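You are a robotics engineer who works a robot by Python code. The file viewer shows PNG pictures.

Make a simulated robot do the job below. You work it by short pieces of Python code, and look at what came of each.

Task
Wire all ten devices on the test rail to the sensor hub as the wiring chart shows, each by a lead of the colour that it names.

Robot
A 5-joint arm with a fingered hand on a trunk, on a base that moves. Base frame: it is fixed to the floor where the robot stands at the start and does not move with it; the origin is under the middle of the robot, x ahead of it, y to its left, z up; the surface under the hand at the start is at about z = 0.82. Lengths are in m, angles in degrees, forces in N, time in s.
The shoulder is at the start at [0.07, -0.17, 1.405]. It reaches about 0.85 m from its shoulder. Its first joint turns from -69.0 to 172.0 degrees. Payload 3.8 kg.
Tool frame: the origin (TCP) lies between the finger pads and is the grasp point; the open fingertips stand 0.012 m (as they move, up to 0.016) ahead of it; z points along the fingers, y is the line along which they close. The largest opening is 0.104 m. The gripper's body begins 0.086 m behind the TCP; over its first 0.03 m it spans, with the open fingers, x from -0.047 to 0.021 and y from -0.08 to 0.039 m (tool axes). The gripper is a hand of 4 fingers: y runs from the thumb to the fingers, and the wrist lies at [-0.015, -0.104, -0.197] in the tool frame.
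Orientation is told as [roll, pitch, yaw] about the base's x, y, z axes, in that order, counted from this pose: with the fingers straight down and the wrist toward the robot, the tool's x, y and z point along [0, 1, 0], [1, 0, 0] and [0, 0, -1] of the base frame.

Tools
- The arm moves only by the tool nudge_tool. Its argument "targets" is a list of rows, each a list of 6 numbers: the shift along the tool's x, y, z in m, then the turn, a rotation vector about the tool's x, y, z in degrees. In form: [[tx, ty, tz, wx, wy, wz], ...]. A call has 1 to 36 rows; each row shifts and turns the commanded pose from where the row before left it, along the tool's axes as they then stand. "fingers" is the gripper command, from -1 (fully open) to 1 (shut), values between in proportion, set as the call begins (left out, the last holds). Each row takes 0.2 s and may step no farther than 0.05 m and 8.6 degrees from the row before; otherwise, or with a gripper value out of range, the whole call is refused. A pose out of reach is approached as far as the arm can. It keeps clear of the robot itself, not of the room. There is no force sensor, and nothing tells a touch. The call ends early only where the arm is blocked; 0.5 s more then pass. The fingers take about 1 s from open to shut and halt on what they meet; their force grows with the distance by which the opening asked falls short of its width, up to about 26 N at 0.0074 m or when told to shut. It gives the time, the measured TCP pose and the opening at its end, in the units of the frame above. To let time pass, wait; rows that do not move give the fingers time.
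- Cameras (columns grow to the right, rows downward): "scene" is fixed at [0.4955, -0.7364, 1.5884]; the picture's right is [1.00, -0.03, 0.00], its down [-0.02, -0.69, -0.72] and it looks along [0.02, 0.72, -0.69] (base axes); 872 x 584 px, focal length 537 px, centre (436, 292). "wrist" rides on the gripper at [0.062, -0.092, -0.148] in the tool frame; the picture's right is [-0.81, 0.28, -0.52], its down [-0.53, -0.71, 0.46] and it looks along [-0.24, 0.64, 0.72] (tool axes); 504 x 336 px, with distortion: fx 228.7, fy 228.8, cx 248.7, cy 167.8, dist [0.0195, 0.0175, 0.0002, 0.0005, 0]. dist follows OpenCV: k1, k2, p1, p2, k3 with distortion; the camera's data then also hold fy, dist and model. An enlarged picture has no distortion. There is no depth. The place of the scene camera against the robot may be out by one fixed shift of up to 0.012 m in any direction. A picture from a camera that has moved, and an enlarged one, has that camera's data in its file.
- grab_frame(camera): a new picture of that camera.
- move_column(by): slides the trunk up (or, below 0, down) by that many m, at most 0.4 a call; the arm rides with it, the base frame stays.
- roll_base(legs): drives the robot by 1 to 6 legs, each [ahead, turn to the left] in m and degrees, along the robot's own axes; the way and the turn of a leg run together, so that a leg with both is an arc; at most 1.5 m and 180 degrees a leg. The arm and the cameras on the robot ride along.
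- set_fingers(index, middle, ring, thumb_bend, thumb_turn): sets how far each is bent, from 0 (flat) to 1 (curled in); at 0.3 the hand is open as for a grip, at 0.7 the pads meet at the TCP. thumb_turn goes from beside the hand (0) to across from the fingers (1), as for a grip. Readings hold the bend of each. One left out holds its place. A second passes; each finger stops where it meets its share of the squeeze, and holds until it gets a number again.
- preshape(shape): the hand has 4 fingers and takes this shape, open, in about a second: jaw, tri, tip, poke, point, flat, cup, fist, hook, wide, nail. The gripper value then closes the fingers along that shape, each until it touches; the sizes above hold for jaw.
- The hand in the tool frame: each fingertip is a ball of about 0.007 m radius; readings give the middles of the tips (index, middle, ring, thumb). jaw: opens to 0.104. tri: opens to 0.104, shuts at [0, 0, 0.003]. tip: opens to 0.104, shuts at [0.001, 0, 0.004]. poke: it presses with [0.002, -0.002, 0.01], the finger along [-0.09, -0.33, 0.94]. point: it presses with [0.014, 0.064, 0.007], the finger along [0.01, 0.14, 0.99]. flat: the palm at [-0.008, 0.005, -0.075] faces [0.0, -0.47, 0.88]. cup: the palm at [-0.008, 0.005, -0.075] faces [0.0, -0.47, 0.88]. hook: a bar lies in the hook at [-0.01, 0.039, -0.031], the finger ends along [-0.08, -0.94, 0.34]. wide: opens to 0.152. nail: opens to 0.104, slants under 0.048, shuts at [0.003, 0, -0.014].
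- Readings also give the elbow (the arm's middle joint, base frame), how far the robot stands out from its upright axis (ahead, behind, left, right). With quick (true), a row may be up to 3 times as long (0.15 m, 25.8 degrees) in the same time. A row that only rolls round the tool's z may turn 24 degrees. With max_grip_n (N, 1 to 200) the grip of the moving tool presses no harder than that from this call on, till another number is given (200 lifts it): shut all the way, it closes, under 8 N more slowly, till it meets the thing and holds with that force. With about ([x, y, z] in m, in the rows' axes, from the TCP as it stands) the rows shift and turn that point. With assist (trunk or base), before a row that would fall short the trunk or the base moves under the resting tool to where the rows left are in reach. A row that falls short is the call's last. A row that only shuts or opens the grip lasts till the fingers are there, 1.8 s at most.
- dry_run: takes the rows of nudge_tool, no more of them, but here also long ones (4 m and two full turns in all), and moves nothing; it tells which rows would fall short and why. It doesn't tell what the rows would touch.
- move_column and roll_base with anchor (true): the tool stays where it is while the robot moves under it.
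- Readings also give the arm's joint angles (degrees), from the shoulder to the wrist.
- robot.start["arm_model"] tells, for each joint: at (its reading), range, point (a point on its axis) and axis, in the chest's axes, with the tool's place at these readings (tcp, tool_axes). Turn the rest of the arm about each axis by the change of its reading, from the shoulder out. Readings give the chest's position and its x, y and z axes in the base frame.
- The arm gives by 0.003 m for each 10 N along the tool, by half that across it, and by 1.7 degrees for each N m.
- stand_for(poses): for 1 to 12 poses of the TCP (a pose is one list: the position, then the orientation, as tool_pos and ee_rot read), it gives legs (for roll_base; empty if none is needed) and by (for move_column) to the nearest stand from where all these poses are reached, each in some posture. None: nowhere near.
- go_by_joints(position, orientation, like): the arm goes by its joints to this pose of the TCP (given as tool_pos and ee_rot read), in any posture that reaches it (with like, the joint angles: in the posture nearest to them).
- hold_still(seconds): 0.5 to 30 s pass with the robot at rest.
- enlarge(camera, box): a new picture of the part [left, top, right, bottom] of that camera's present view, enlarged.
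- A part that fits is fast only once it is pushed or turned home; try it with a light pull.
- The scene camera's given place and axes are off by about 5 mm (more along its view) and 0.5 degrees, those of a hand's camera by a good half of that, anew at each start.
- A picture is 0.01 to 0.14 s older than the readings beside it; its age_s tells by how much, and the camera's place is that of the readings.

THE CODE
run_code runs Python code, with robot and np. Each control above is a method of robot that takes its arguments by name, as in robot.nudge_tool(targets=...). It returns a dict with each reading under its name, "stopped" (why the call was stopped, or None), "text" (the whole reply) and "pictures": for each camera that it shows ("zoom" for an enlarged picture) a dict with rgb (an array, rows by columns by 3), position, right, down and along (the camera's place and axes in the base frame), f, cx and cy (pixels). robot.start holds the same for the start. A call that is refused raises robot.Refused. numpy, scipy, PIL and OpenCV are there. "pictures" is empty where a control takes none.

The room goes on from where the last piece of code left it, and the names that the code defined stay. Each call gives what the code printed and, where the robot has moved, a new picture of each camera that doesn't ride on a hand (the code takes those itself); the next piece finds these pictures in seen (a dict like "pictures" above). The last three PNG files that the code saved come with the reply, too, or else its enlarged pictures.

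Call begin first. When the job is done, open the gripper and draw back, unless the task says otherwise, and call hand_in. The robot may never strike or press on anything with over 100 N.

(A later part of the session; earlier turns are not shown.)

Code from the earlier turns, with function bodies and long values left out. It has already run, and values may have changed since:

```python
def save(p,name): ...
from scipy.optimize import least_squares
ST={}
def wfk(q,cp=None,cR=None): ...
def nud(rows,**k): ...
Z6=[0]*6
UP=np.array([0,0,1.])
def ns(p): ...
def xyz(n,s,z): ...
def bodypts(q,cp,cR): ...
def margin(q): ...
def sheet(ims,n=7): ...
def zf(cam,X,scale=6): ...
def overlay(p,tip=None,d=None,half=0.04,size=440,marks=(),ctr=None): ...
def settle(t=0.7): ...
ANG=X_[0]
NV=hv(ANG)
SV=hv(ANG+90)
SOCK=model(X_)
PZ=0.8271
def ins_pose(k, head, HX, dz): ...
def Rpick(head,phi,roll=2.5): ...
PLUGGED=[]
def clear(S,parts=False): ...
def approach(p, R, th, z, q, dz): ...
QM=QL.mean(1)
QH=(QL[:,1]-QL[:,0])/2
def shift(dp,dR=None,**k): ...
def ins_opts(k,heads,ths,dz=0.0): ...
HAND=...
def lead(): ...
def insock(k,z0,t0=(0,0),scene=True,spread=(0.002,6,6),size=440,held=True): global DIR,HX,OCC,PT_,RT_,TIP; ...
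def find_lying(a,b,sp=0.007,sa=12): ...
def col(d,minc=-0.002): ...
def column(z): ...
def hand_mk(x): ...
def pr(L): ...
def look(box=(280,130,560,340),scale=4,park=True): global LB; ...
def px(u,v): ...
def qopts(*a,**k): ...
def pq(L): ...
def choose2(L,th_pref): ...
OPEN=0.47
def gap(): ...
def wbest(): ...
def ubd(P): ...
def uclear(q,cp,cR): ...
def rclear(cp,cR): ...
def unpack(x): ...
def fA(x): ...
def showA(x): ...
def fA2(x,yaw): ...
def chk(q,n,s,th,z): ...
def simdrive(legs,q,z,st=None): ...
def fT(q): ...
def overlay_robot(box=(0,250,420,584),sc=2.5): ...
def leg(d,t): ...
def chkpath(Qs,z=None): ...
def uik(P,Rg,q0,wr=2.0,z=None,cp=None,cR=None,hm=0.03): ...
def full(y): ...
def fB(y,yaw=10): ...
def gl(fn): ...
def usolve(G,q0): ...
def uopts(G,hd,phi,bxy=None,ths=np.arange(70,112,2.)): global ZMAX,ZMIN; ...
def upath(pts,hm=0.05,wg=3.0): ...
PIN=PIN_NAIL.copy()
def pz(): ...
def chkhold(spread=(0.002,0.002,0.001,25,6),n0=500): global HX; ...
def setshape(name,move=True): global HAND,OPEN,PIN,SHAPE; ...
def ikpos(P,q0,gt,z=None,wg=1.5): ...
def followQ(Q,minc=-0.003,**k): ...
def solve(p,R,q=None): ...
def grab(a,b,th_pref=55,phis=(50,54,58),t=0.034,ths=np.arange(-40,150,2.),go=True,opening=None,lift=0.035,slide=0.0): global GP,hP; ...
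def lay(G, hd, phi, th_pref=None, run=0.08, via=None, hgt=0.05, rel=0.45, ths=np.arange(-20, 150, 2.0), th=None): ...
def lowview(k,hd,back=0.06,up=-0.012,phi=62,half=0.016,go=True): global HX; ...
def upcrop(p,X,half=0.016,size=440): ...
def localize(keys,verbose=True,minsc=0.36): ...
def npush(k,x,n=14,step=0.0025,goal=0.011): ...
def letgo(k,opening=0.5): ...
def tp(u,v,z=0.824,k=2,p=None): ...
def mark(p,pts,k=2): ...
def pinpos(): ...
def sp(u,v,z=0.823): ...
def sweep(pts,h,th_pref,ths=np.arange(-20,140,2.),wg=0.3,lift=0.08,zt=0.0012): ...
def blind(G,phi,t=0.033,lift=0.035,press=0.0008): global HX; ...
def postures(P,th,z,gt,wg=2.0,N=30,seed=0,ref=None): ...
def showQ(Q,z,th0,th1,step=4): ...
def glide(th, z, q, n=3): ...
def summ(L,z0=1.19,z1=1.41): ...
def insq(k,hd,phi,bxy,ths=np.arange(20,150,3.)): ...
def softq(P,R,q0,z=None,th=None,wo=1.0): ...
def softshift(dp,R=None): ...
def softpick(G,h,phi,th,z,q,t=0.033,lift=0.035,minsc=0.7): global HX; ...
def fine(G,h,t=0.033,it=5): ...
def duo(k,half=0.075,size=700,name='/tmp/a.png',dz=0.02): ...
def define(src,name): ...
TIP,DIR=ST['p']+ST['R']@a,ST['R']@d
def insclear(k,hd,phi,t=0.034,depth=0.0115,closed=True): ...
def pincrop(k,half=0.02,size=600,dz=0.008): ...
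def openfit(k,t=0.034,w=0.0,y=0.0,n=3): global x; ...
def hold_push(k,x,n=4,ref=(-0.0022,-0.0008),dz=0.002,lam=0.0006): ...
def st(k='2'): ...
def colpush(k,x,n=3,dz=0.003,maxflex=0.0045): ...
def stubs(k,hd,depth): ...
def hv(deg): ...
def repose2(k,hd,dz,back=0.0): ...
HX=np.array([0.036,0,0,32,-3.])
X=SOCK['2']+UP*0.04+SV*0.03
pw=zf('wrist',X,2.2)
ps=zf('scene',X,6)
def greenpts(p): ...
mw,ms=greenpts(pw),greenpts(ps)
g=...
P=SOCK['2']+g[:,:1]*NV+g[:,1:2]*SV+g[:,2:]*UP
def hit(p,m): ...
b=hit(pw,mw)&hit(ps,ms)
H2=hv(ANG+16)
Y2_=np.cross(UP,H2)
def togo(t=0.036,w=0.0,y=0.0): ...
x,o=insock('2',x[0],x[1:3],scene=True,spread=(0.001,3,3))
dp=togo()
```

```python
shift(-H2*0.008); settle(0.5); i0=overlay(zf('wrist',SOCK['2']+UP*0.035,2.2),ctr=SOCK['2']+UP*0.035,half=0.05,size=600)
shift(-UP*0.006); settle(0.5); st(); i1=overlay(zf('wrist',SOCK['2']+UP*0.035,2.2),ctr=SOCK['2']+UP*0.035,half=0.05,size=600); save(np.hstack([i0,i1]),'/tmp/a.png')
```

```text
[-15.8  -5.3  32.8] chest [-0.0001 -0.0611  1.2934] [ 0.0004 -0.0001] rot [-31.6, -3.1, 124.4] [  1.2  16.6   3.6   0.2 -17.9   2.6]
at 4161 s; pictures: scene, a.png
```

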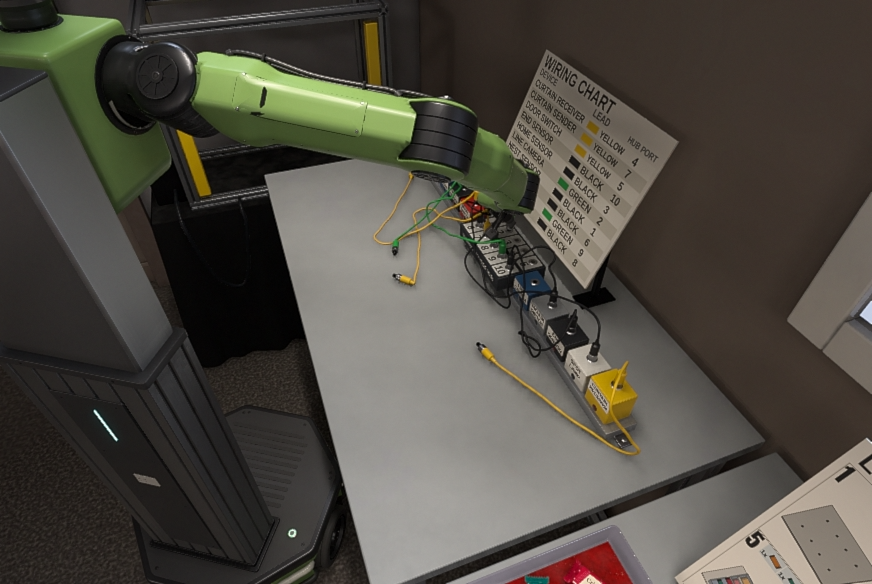

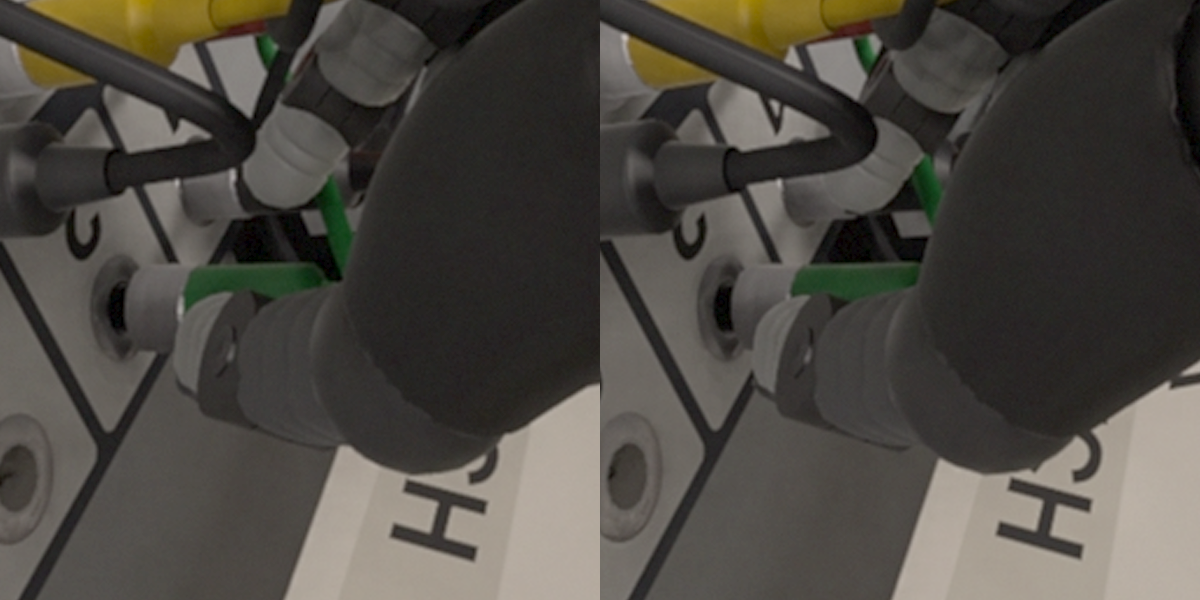

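```python
shift(H2*0.008+Y2_*0.0005); settle(0.5); shift(H2*0.007); settle(0.5)
x,o=insock('2',0.0053,(-1,0),scene=True,spread=(0.001,4,4)); st(); dp=togo(); print(np.round(ns(dp)*1000,1)); save(sheet(o,2),'/tmp/a.png')
```

```text
2 depth 4.9 tilt n -0.9 s 3.3 [0.86, 0.4] HX [34.3  0.7 -2.1 31.6  0.2] tool [-2.2 -0.7 32.7] [  1.2  16.6   3.6   0.2 -17.9   2.6]
[-2.2 -0.7 32.7] chest [ 0.0002 -0.0596  1.2763] [ 0.0003 -0.0001] rot [-31.7, -3.2, 124.3] [  1.2  16.6   3.6   0.2 -17.9   2.6]
[ 1.3 -1.9  1.6]
at 4165 s; pictures: scene, a.png
```

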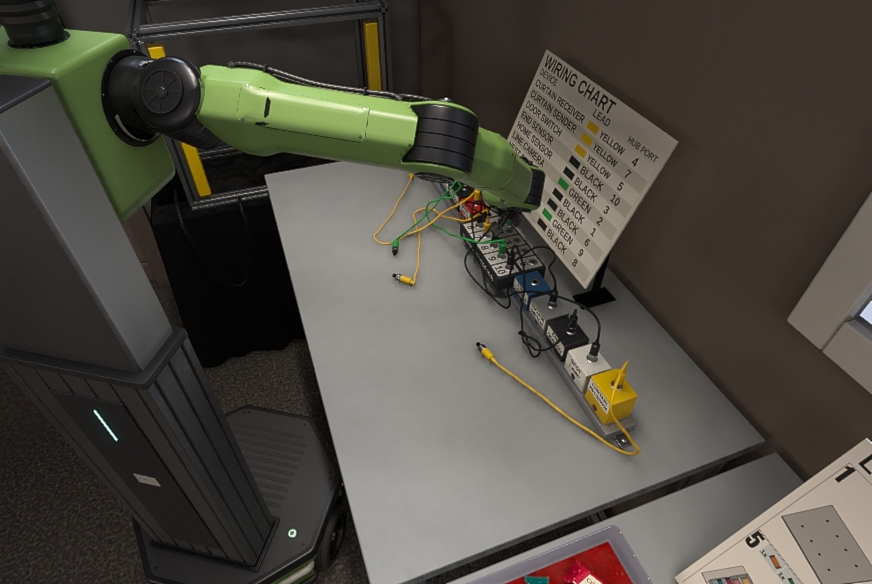

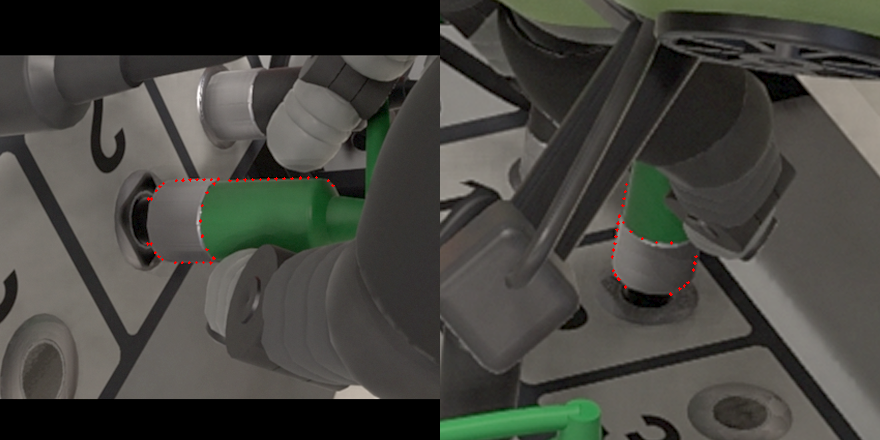

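```python
shift(NV*0.0015-SV*0.0018+UP*0.0013); settle(0.5); nud([Z6],fingers=1,max_grip_n=200); settle(0.5)
x,o=insock('2',0.005,(-1,3),scene=True,spread=(0.001,3,3)); print(gap(),wbest())
assert gap()>20 and wbest()<2.5
shift(-NV*0.0012); settle(0.5); x=colpush('2',x,n=3,dz=0.003)
```

```text
2 depth 6.1 tilt n -2.0 s 1.8 [0.71, 0.44] HX [36.6  0.7  0.4 33.1 -1. ] tool [-0.6 -2.2 33.7] [  0.4  11.    4.1   0.9 -11.5   2.9]
22.5 -0.2
2 depth 5.2 tilt n 1.0 s 1.1 [0.78, 0.4] HX [34.8  0.8  0.3 30.6 -2.4] tool [-2.7 -1.7 32.9] [  0.4  11.    4.1  -1.1 -10.5   1.8]
   chest z 1.2763 flex 0.0006 gap 21.5 w 0.8
2 depth 6.8 tilt n -1.2 s -2.1 [0.73, 0.44] HX [34.4  1.8  0.7 33.5 -5.2] tool [-2.3 -0.5 30.9] [  0.4  11.    4.1  -1.1 -10.5   2.7]
   chest z 1.2705 flex 0.0013 gap 21.5 w 1.2
2 depth 9.4 tilt n -0.5 s -0.8 [0.69, 0.37] HX [33.8  1.1  0.2 32.5 -4.1] tool [-2.2 -0.6 27.6] [  0.9  12.    4.7  -3.1 -11.    1.8]
   chest z 1.2675 flex 0.0013 gap 23.0 w 1.5
at 4173 s; pictures: scene, a.png
```

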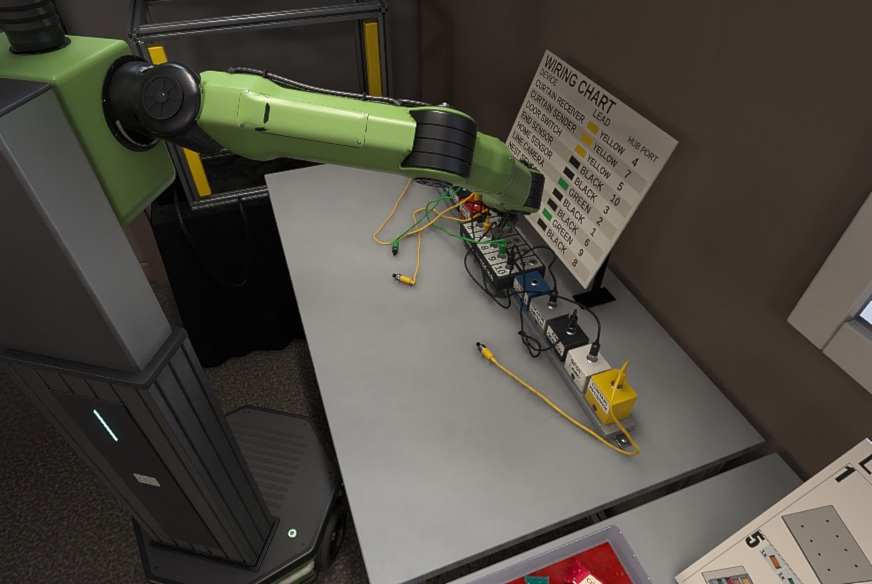

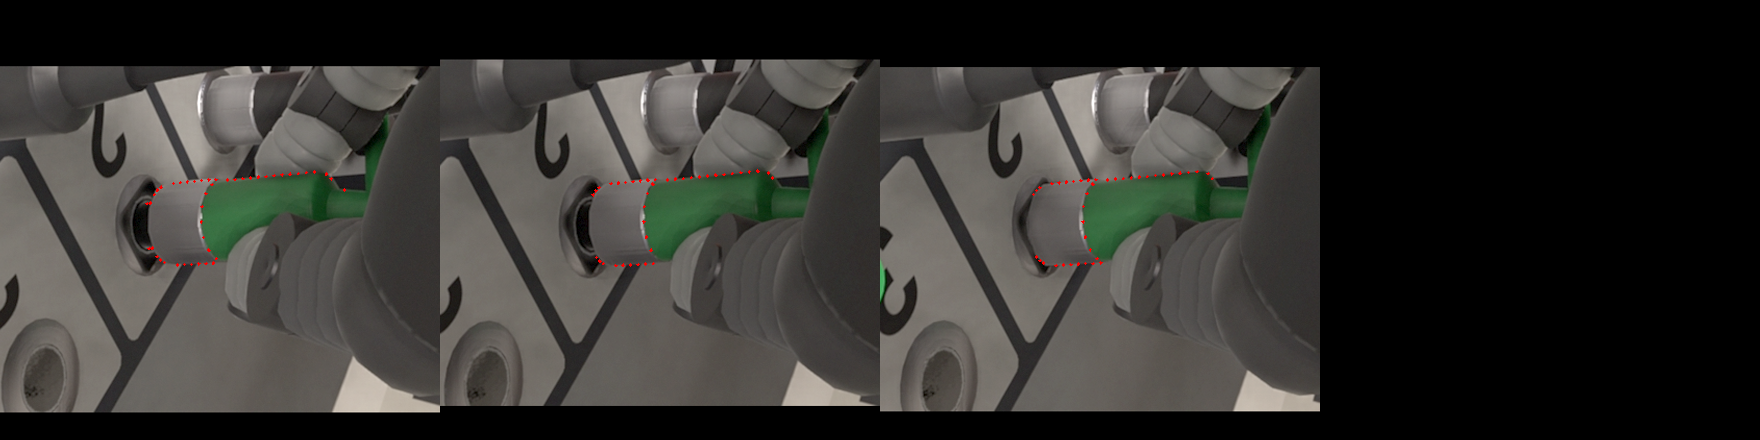

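```python
for i in range(2):
    x=colpush('2',x,n=1,dz=0.0025)
save(np.hstack([upcrop(zf('wrist',SOCK['2'],6),SOCK['2']+UP*0.004)]),'/tmp/b.png'); duo('2',half=0.03,size=600,dz=0.01)
```

```text
2 depth 10.4 tilt n -0.1 s -0.8 [0.67, 0.35] HX [33.1  0.8 -0.2 32.1 -4.2] tool [-2.2 -0.2 26. ] [  1.2  11.4   3.5  -3.1 -11.    1.8]
   chest z 1.2648 flex 0.0020 gap 22.4 w 1.3
2 depth 10.3 tilt n 0.9 s -0.2 [0.66, 0.31] HX [32.6  0.5 -0.5 31.3 -3.8] tool [-2.5 -0.2 25.6] [  1.2  11.4   3.5  -3.1 -11.    1.8]
   chest z 1.2641 flex 0.0028 gap 22.4 w 1.4
at 4176 s; pictures: scene, b.png, a.png
```

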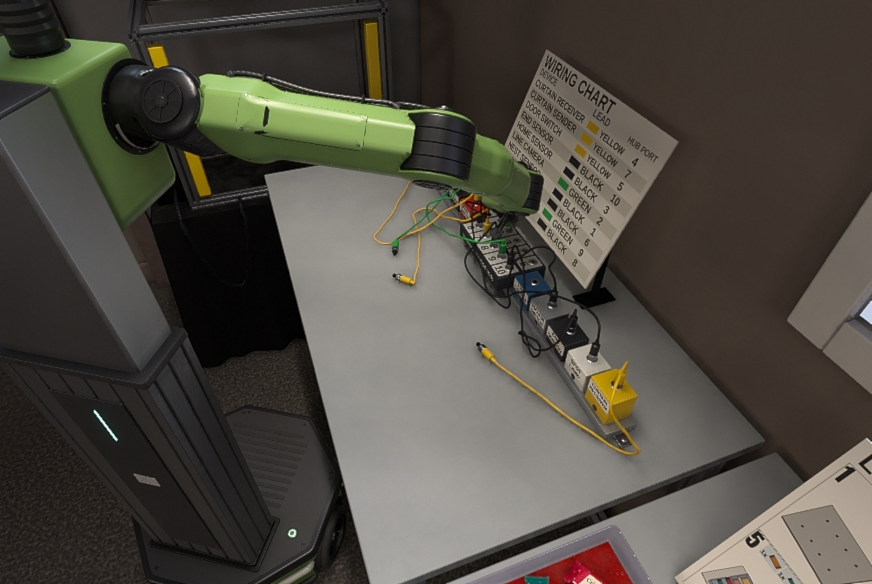

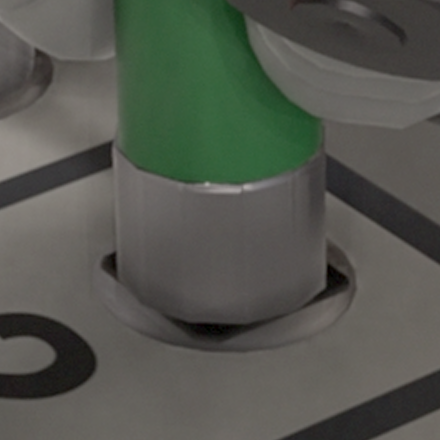

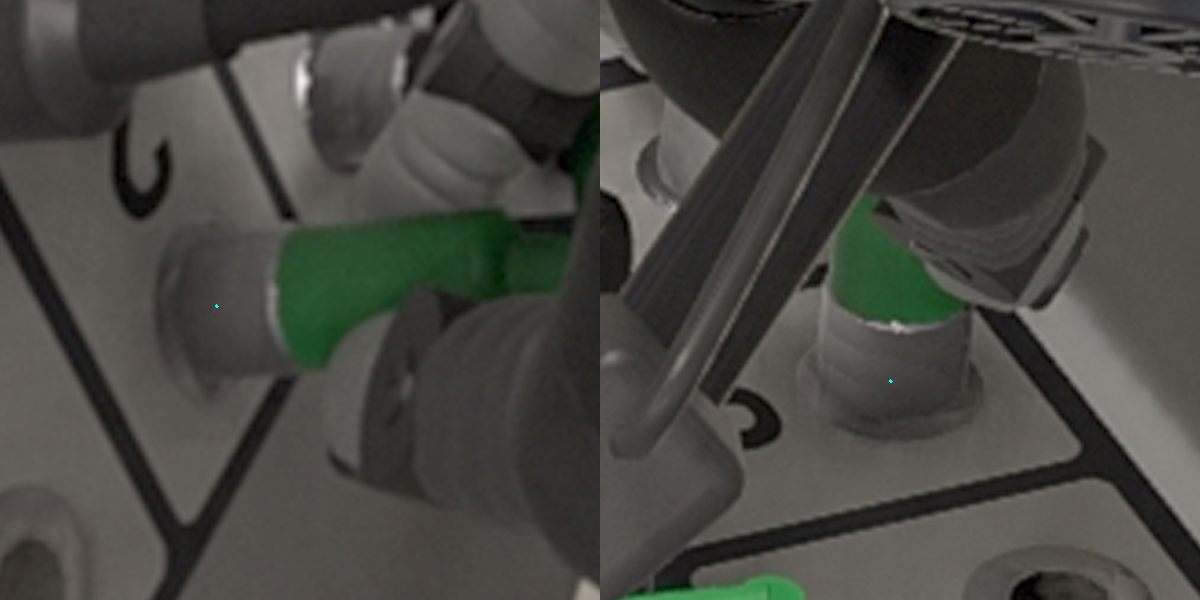

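```python
x=colpush('2',x,n=1,dz=0.002); a_=upcrop(zf('wrist',SOCK['2'],6),SOCK['2']+UP*0.004)
def unload(k,extra=0.0):
    for i in range(6):
        fl=-ST['cR'][:2,2]@((SOCK[k]-ST['cp'])[:2]/np.linalg.norm((SOCK[k]-ST['cp'])[:2]))+0.0002
        if fl<0.0005: break
        col(float(np.clip(fl*2.2,0.0015,0.005))); settle(0.5)
    if extra: col(extra); settle(0.5)
    st(k)
unload('2',extra=0.0015); x,o=insock('2',0.0104,(0,0),scene=True,spread=(0.001,2,2)); b_=upcrop(zf('wrist',SOCK['2'],6),SOCK['2']+UP*0.004)
col(-0.0015); nud([Z6]*3,fingers=0.6); settle(0.5); c_=upcrop(zf('wrist',SOCK['2'],6),SOCK['2']+UP*0.004); x,o=insock('2',0.0104,(0,0),scene=True,spread=(0.001,2,2)); save(np.hstack([a_,b_,c_]),'/tmp/a.png')
```

```text
2 depth 10.3 tilt n 0.7 s -0.4 [0.66, 0.32] HX [31.9  0.8 -0.3 31.7 -4. ] tool [-2.7 -0.4 24.8] [  1.2  11.4   3.5  -4.  -10.7   1.9]
   chest z 1.2637 flex 0.0035 gap 22.1 w 1.6
[-2.4 -2.  27.3] chest [ 0.0011 -0.0603  1.2724] [0.0006 0.0006] rot [-31.6, -3.3, 124.4] [  1.2  11.5   3.9  -2.1 -11.2   2.1]
2 depth 10.1 tilt n 1.1 s 2.8 [0.63, 0.35] HX [34.2  0.4 -0.2 29.8 -1. ] tool [-2.4 -2.  27.3] [  1.2  11.5   3.9  -2.1 -11.2   2.1]
2 depth 10.2 tilt n 1.4 s 1.8 [0.86, 0.37] HX [33.9 -0.2  0.6 29.8 -1.8] tool [-1.8 -1.9 26.9] [  0.4  17.3   3.8  -0.3 -19.1   2.9]
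at 4184 s; pictures: scene, a.png
```

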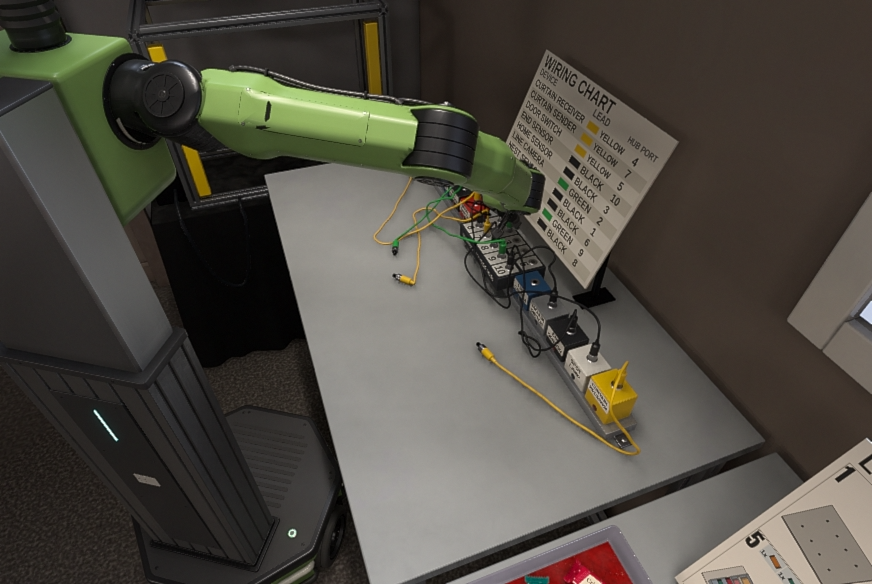

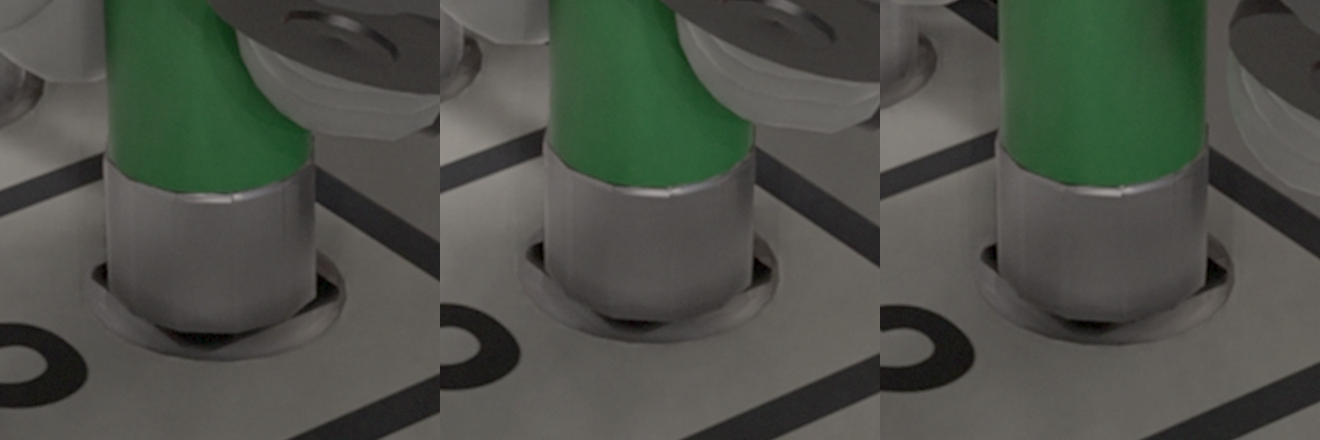

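```python
shift(-H2*0.008+UP*0.005); shift(-H2*0.007+UP*0.008); col(0.012); shift(-H2*0.008+UP*0.01); col(0.03); settle(0.5); PLUGGED.append('2')
col(0.09); settle(0.5); print(np.round(ns(pinpos()),3),PLUGGED)
look((330,110,590,320),5,park=False)
```

```text
[ 0.691 -0.024  1.052] ['10', 'ES', '6', '7', '8', '9', 'TR', 'CR', 'VS', 'SL', 'DS', 'NS', '1', '2']
at 4193 s; pictures: scene, a.png
```

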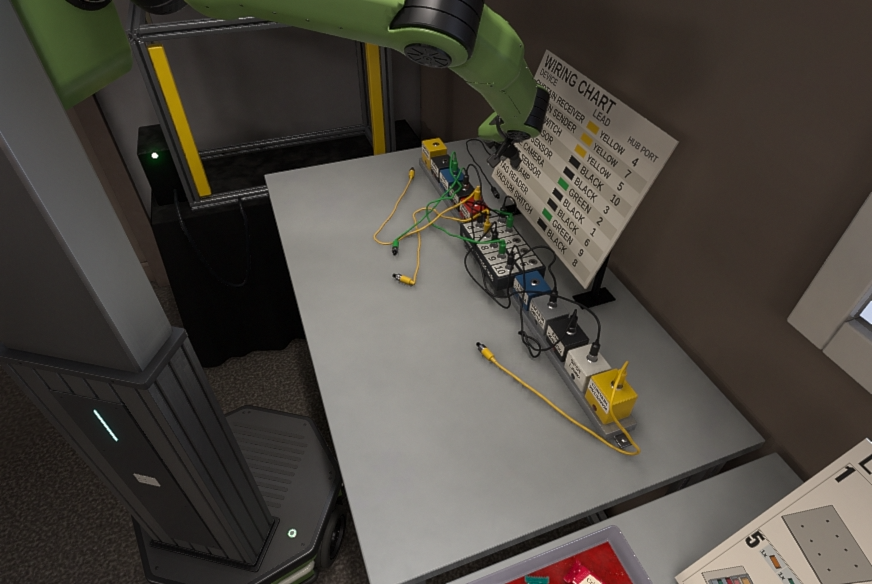

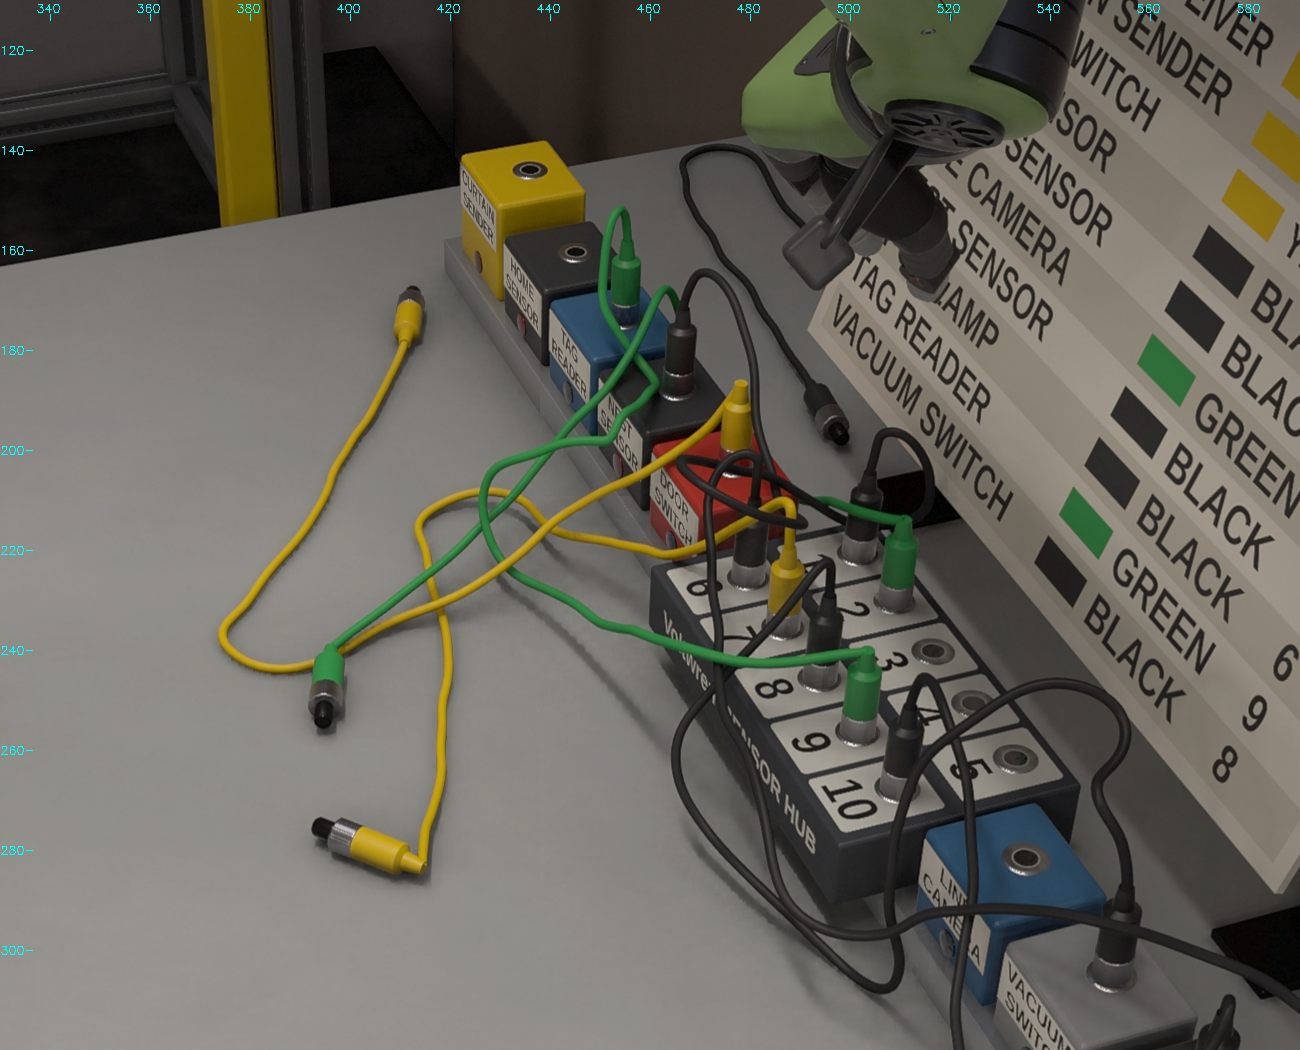

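```python
keepP=list(PLUGGED)
for shp,phis_ in (('nail',(50,56,62)),('tip',(44,52))):
    setshape(shp,move=False)
    for k_,pl in (('3',[]),('4',['3']),('5',['3','4'])):
        PLUGGED[:]=keepP+pl
        for phi_ in phis_:
            out=[]
            for hd_ in (0,10,20,30):
                HX=np.array([0.036,0,0,phi_,-3.]); p,R=ins_pose(k_,hd_,HX,-0.0045); S=np.c_[p+HAND[:,:3]@R.T,HAND[:,3]]; c=clear(S); L=ins_opts(k_,[hd_],np.arange(40,110,4.))
                out.append('hd%d c%.0f(%d) stub%.0f th%s'%(hd_,c.min()*1000,c.argmin(),stubs(k_,hd_,0.0045).min(),(L[0]['th'],L[-1]['th']) if L else None))
            print(shp,k_,phi_,' | '.join(out).replace('np.float64',''))
PLUGGED[:]=keepP; setshape('tip',move=False)
```

```text
nail 3 50 hd0 c-5(2) stub-3 th((64.0), (76.0)) | hd10 c1(2) stub-10 th((68.0), (80.0)) | hd20 c5(3) stub-14 th((68.0), (88.0)) | hd30 c6(3) stub-10 th((68.0), (92.0))
nail 3 56 hd0 c-5(8) stub-9 th((64.0), (72.0)) | hd10 c-3(8) stub-11 th((64.0), (80.0)) | hd20 c3(3) stub-15 th((68.0), (88.0)) | hd30 c3(4) stub-10 th((68.0), (88.0))
nail 3 62 hd0 c-10(8) stub-14 thNone | hd10 c-8(8) stub-9 th((64.0), (76.0)) | hd20 c-1(9) stub-11 th((64.0), (84.0)) | hd30 c-2(9) stub-11 thNone
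nail 4 50 hd0 c-5(2) stub-13 th((64.0), (76.0)) | hd10 c1(2) stub-10 th((64.0), (80.0)) | hd20 c5(3) stub0 th((64.0), (88.0)) | hd30 c6(3) stub2 th((68.0), (88.0))
nail 4 56 hd0 c-5(8) stub-14 th((64.0), (72.0)) | hd10 c-3(8) stub-9 th((64.0), (76.0)) | hd20 c3(3) stub-6 th((64.0), (84.0)) | hd30 c3(4) stub-4 thNone
nail 4 62 hd0 c-10(8) stub-16 th((60.0), (68.0)) | hd10 c-8(8) stub-7 th((64.0), (76.0)) | hd20 c-1(4) stub-10 th((64.0), (80.0)) | hd30 c-2(4) stub-8 thNone
nail 5 50 hd0 c-5(2) stub-2 th((60.0), (76.0)) | hd10 c1(2) stub-10 th((60.0), (80.0)) | hd20 c5(3) stub-14 th((64.0), (84.0)) | hd30 c6(3) stub-10 th((68.0), (84.0))
nail 5 56 hd0 c-4(2) stub-3 th((60.0), (72.0)) | hd10 c1(2) stub-11 th((60.0), (76.0)) | hd20 c3(3) stub-15 th((64.0), (80.0)) | hd30 c3(4) stub-10 th((64.0), (84.0))
nail 5 62 hd0 c-4(2) stub-2 th((60.0), (68.0)) | hd10 c1(4) stub-9 th((60.0), (76.0)) | hd20 c-1(4) stub-11 th((60.0), (80.0)) | hd30 c-2(4) stub-11 thNone
tip 3 44 hd0 c2(2) stub-1 th((64.0), (76.0)) | hd10 c5(0) stub4 th((64.0), (80.0)) | hd20 c6(0) stub-4 th((64.0), (88.0)) | hd30 c7(3) stub-6 th((68.0), (92.0))
tip 3 52 hd0 c1(7) stub-4 th((64.0), (72.0)) | hd10 c5(0) stub2 th((64.0), (76.0)) | hd20 c6(3) stub-6 th((64.0), (84.0)) | hd30 c2(3) stub-8 th((68.0), (88.0))
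tip 4 44 hd0 c2(2) stub-12 th((60.0), (76.0)) | hd10 c5(0) stub-5 th((60.0), (80.0)) | hd20 c6(0) stub6 th((64.0), (88.0)) | hd30 c7(3) stub7 th((64.0), (88.0))
tip 4 52 hd0 c1(7) stub-12 th((60.0), (72.0)) | hd10 c5(0) stub-7 th((60.0), (76.0)) | hd20 c6(3) stub4 th((64.0), (84.0)) | hd30 c2(3) stub2 th((64.0), (88.0))
tip 5 44 hd0 c2(2) stub9 th((60.0), (76.0)) | hd10 c5(0) stub4 th((60.0), (80.0)) | hd20 c6(0) stub-4 th((60.0), (84.0)) | hd30 c7(3) stub-6 th((64.0), (84.0))
tip 5 52 hd0 c3(2) stub6 th((60.0), (68.0)) | hd10 c5(0) stub2 th((60.0), (76.0)) | hd20 c6(3) stub-6 th((60.0), (84.0)) | hd30 c2(3) stub-8 th((64.0), (84.0))
at 4193 s; pictures: none, as the robot has not moved
```

```python
shift(-H2*0.03); look((330,110,590,320),5); setshape('nail')
GP,hP,o=find_lying(px(323,726),px(330,650)); save(o[0],'/tmp/b.png'); print(np.round(ns(GP),4),hP)
for phi_ in (55,58,65,75,90,-90,-100,-110,-120):
    L=qopts(GP,hP,phi_,np.arange(-40,150,4.)); print(phi_,[(l[0],round(margin(l[2])),round(l[3],1)) for l in L][::2])
```

```text
plug [0.4791 0.0741 0.8271] head -92.6 [1.54]
[0.4791 0.0741 0.8271] -92.57683124677354
55 []
58 []
65 []
75 []
90 []
-90 [(np.float64(84.0), 11, np.float64(1.9)), (np.float64(92.0), 27, np.float64(2.5))]
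-100 [(np.float64(80.0), 13, np.float64(2.2)), (np.float64(88.0), 27, np.float64(3.1)), (np.float64(96.0), 31, np.float64(3.7)), (np.float64(104.0), 24, np.float64(4.2)), (np.float64(112.0), 18, np.float64(4.7))]
-110 [(np.float64(76.0), 10, np.float64(2.7)), (np.float64(84.0), 16, np.float64(4.2)), (np.float64(92.0), 20, np.float64(5.1)), (np.float64(100.0), 10, np.float64(5.8))]
-120 []
at 4202 s; pictures: scene, a.png, b.png
```

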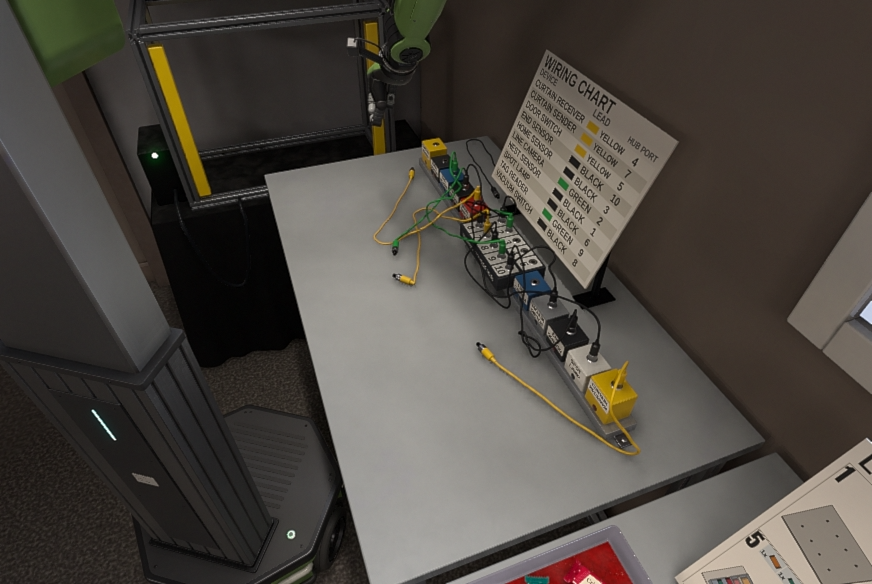

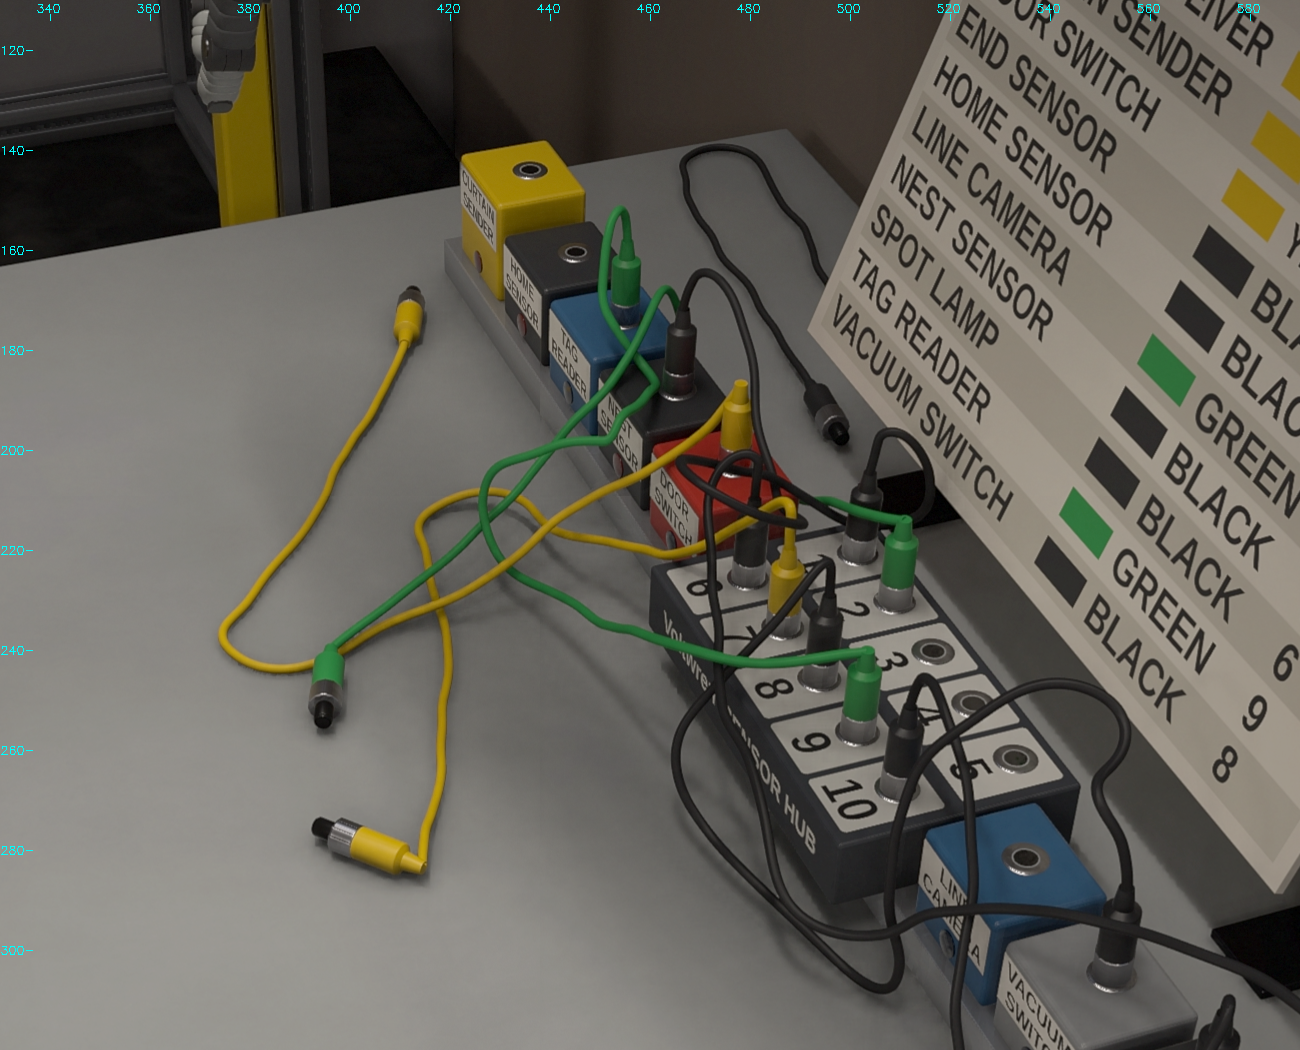

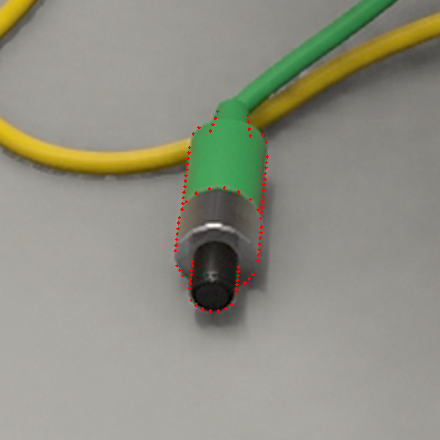

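```python
G_=xyz(0.46,0.14,PZ)
for phi_ in (-90,-100,55,58,90):
    print(phi_,[h_ for h_ in range(-180,180,15) if [l for l in qopts(G_,h_,phi_,np.arange(-40,150,6.)) if l[1]<1.43]])
```

```text
-90 [-120, -105, -90, -75, -60, -45, -30, -15, 0, 15, 30, 45, 60, 75]
-100 [-165, -135, -120, -105, -90, -75, -60, -45, -30, -15, 0, 15, 30, 45, 60]
55 [-180, -165, -150, -135, -30, 0, 15, 45, 60, 75, 105, 135, 150, 165]
58 [-180, -165, -150, -135, -30, 60, 75, 90, 135, 150, 165]
90 [-180, -165, -150, -135, -120, -105, 60, 75, 90, 105, 120, 135, 150, 165]
at 4202 s; pictures: none, as the robot has not moved
```

```python
L=qopts(GP,hP,-92,np.arange(80,110,2.)); opt=choose2(L,92); pq([opt]); R=Rpick(hP,-92); G1_=GP+hv(hP)*0.004
nud([Z6],fingers=OPEN); approach(G1_-R@PIN,R,opt[0],opt[1],opt[2],0.019); settle(0.5); print(np.round(ns(pinpos()-G1_)*1000,1))
ims=[overlay(zf(c,GP,z),ctr=GP,half=0.06,size=600,marks=[G1_]) for c,z in(('wrist',2),('scene',6))]; save(np.hstack(ims),'/tmp/a.png')
```

```text
th 92 z 1.353 [-25.  37. 107. -87. 110.] m 27 g 2.6
[-0.3  0.4 18.6]
at 4211 s; pictures: scene, a.png
```

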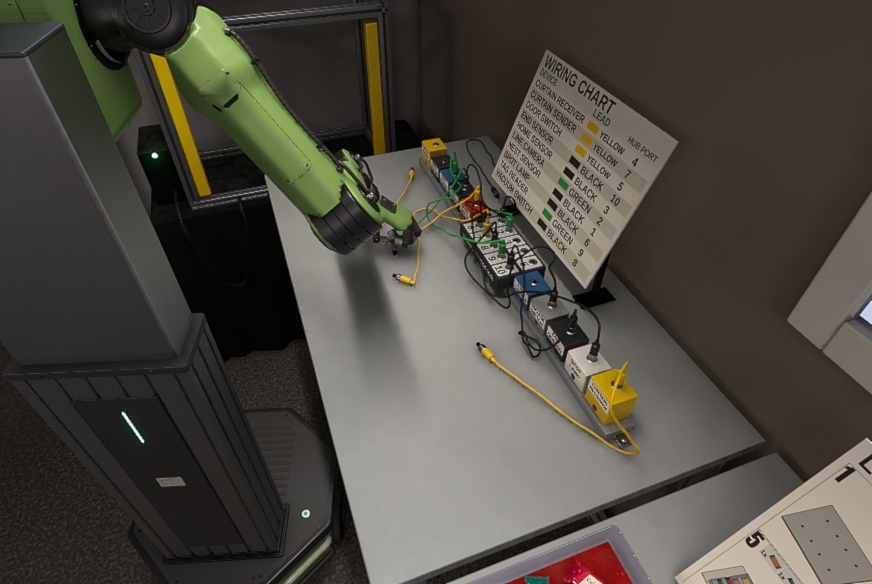

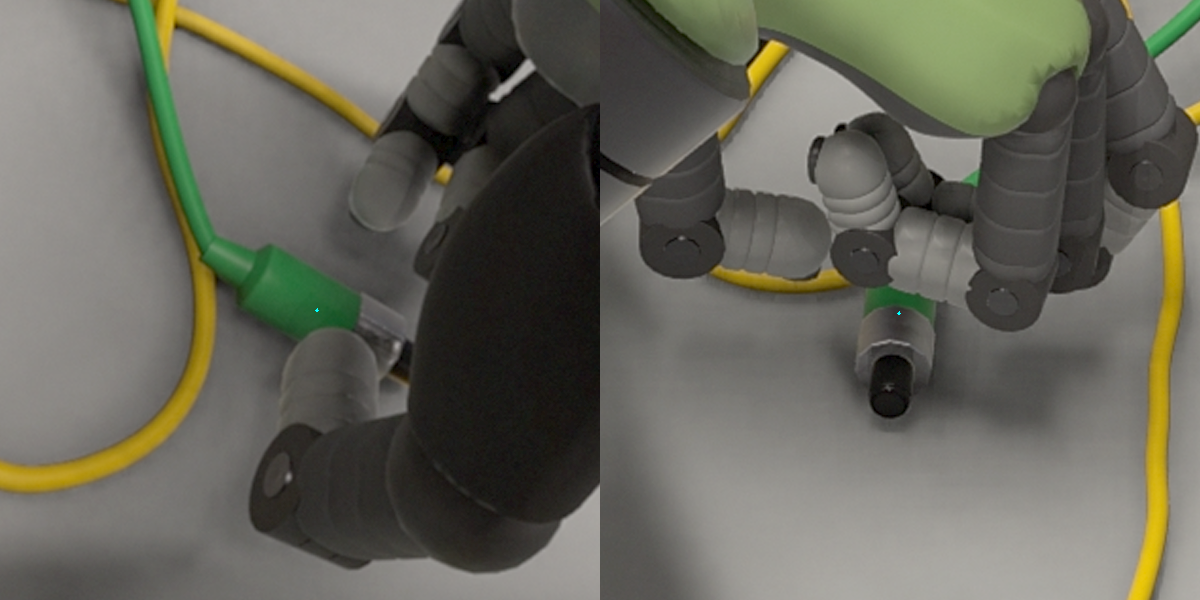

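```python
blind(G1_,-92,t=0.029)
ims=[overlay(zf(c,pinpos(),z),ctr=pinpos(),half=0.06,size=500) for c,z in(('wrist',2),('scene',6))]; save(np.hstack(ims),'/tmp/a.png')
```

```text
gap 24.1 [  2.8  10.8 -13.8   3.  -13.3 -14.8]
at 4217 s; pictures: scene, a.png
```

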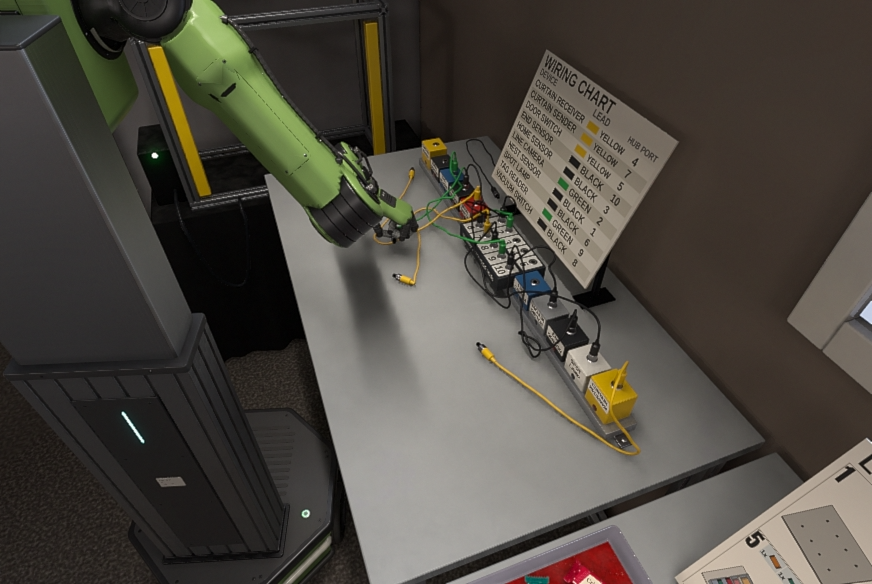

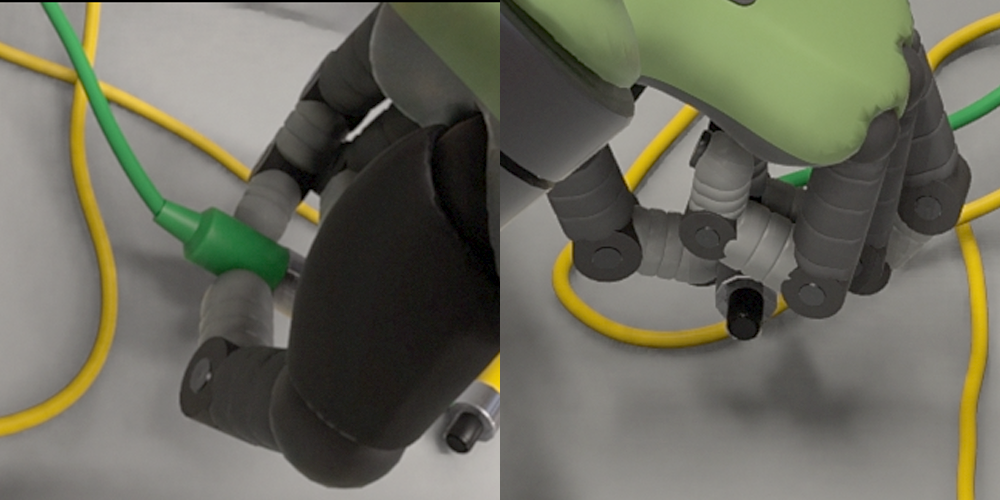

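```python
def wander(pts,qref=None,wq=0.003,go=True,minc=0.02,ds=0.02,step=0.02):
    q=ST['q'].copy(); P0=pinpos(); Q=[]; cp,cR=ST['cp'],ST['cR']
    for P1 in pts:
        n=max(1,int(np.ceil(np.linalg.norm(P1-P0)/ds)))
        for t in np.linspace(0,1,n+1)[1:]:
            P=P0+(P1-P0)*t; qp=q.copy()
            def f(x):
                p,R=wfk(x,cp,cR); return np.r_[(p+R@PIN-P)*100,(x-qp)*0.03,np.maximum(np.abs(x-QM)-(QH-10),0)**2*0.05,(x-(qp if qref is None else qref))*wq]
            q=least_squares(f,qp,method='lm').x; Q.append(q)
        P0=P1; p,R=wfk(q,cp,cR); print(' to',np.round(ns(p+R@PIN),3),np.round(q),'z',np.round(ns(R[:,2]),1),'x',np.round(ns(R[:,0]),1))
    c=min(clear(bodypts(x,cp,cR)).min() for x in Q); print(' clear %.3f'%c); assert c>minc
    if go: followQ(Q,step=step,astep=6); settle(0.5)
    return Q
nud([Z6],fingers=1,max_grip_n=12); column(1.48); print(ns(pinpos()))
Q=wander([xyz(0.55,0.14,1.05),xyz(0.62,0.16,1.20),xyz(0.65,0.13,1.33)],go=False)
```

```text
[0.4803 0.0708 0.9558]
 to [0.55 0.14 1.05] [-20.  48. 112. -88. 111.] z [ 0.2  0.2 -1. ] x [0.2 1.  0.2]
 to [0.62 0.16 1.2 ] [-16.  67. 118. -99. 111.] z [ 0.5  0.1 -0.9] x [0.1 1.  0.2]
 to [0.652 0.133 1.328] [ -27.   94.  122. -108.   63.] z [ 0.8 -0.5 -0.4] x [-0.   0.6 -0.8]
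 clear 0.142
at 4219 s; pictures: scene
```

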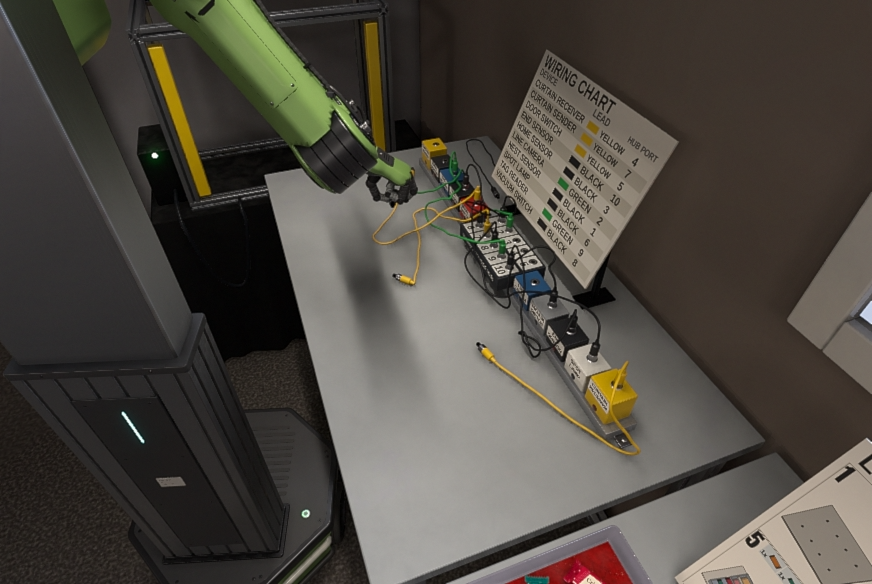

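```python
Q=wander([xyz(0.55,0.14,1.05),xyz(0.63,0.16,1.21)]); print(gap()); look((360,30,600,290),4,park=False)
```

```text
to [0.55 0.14 1.05] [-20.  48. 112. -88. 111.] z [ 0.2  0.2 -1. ] x [0.2 1.  0.2]
 to [0.63 0.16 1.21] [ -15.   68.  117. -100.  111.] z [ 0.5  0.1 -0.9] x [0.2 1.  0.2]
 clear 0.142
23.7
at 4225 s; pictures: scene, a.png
```

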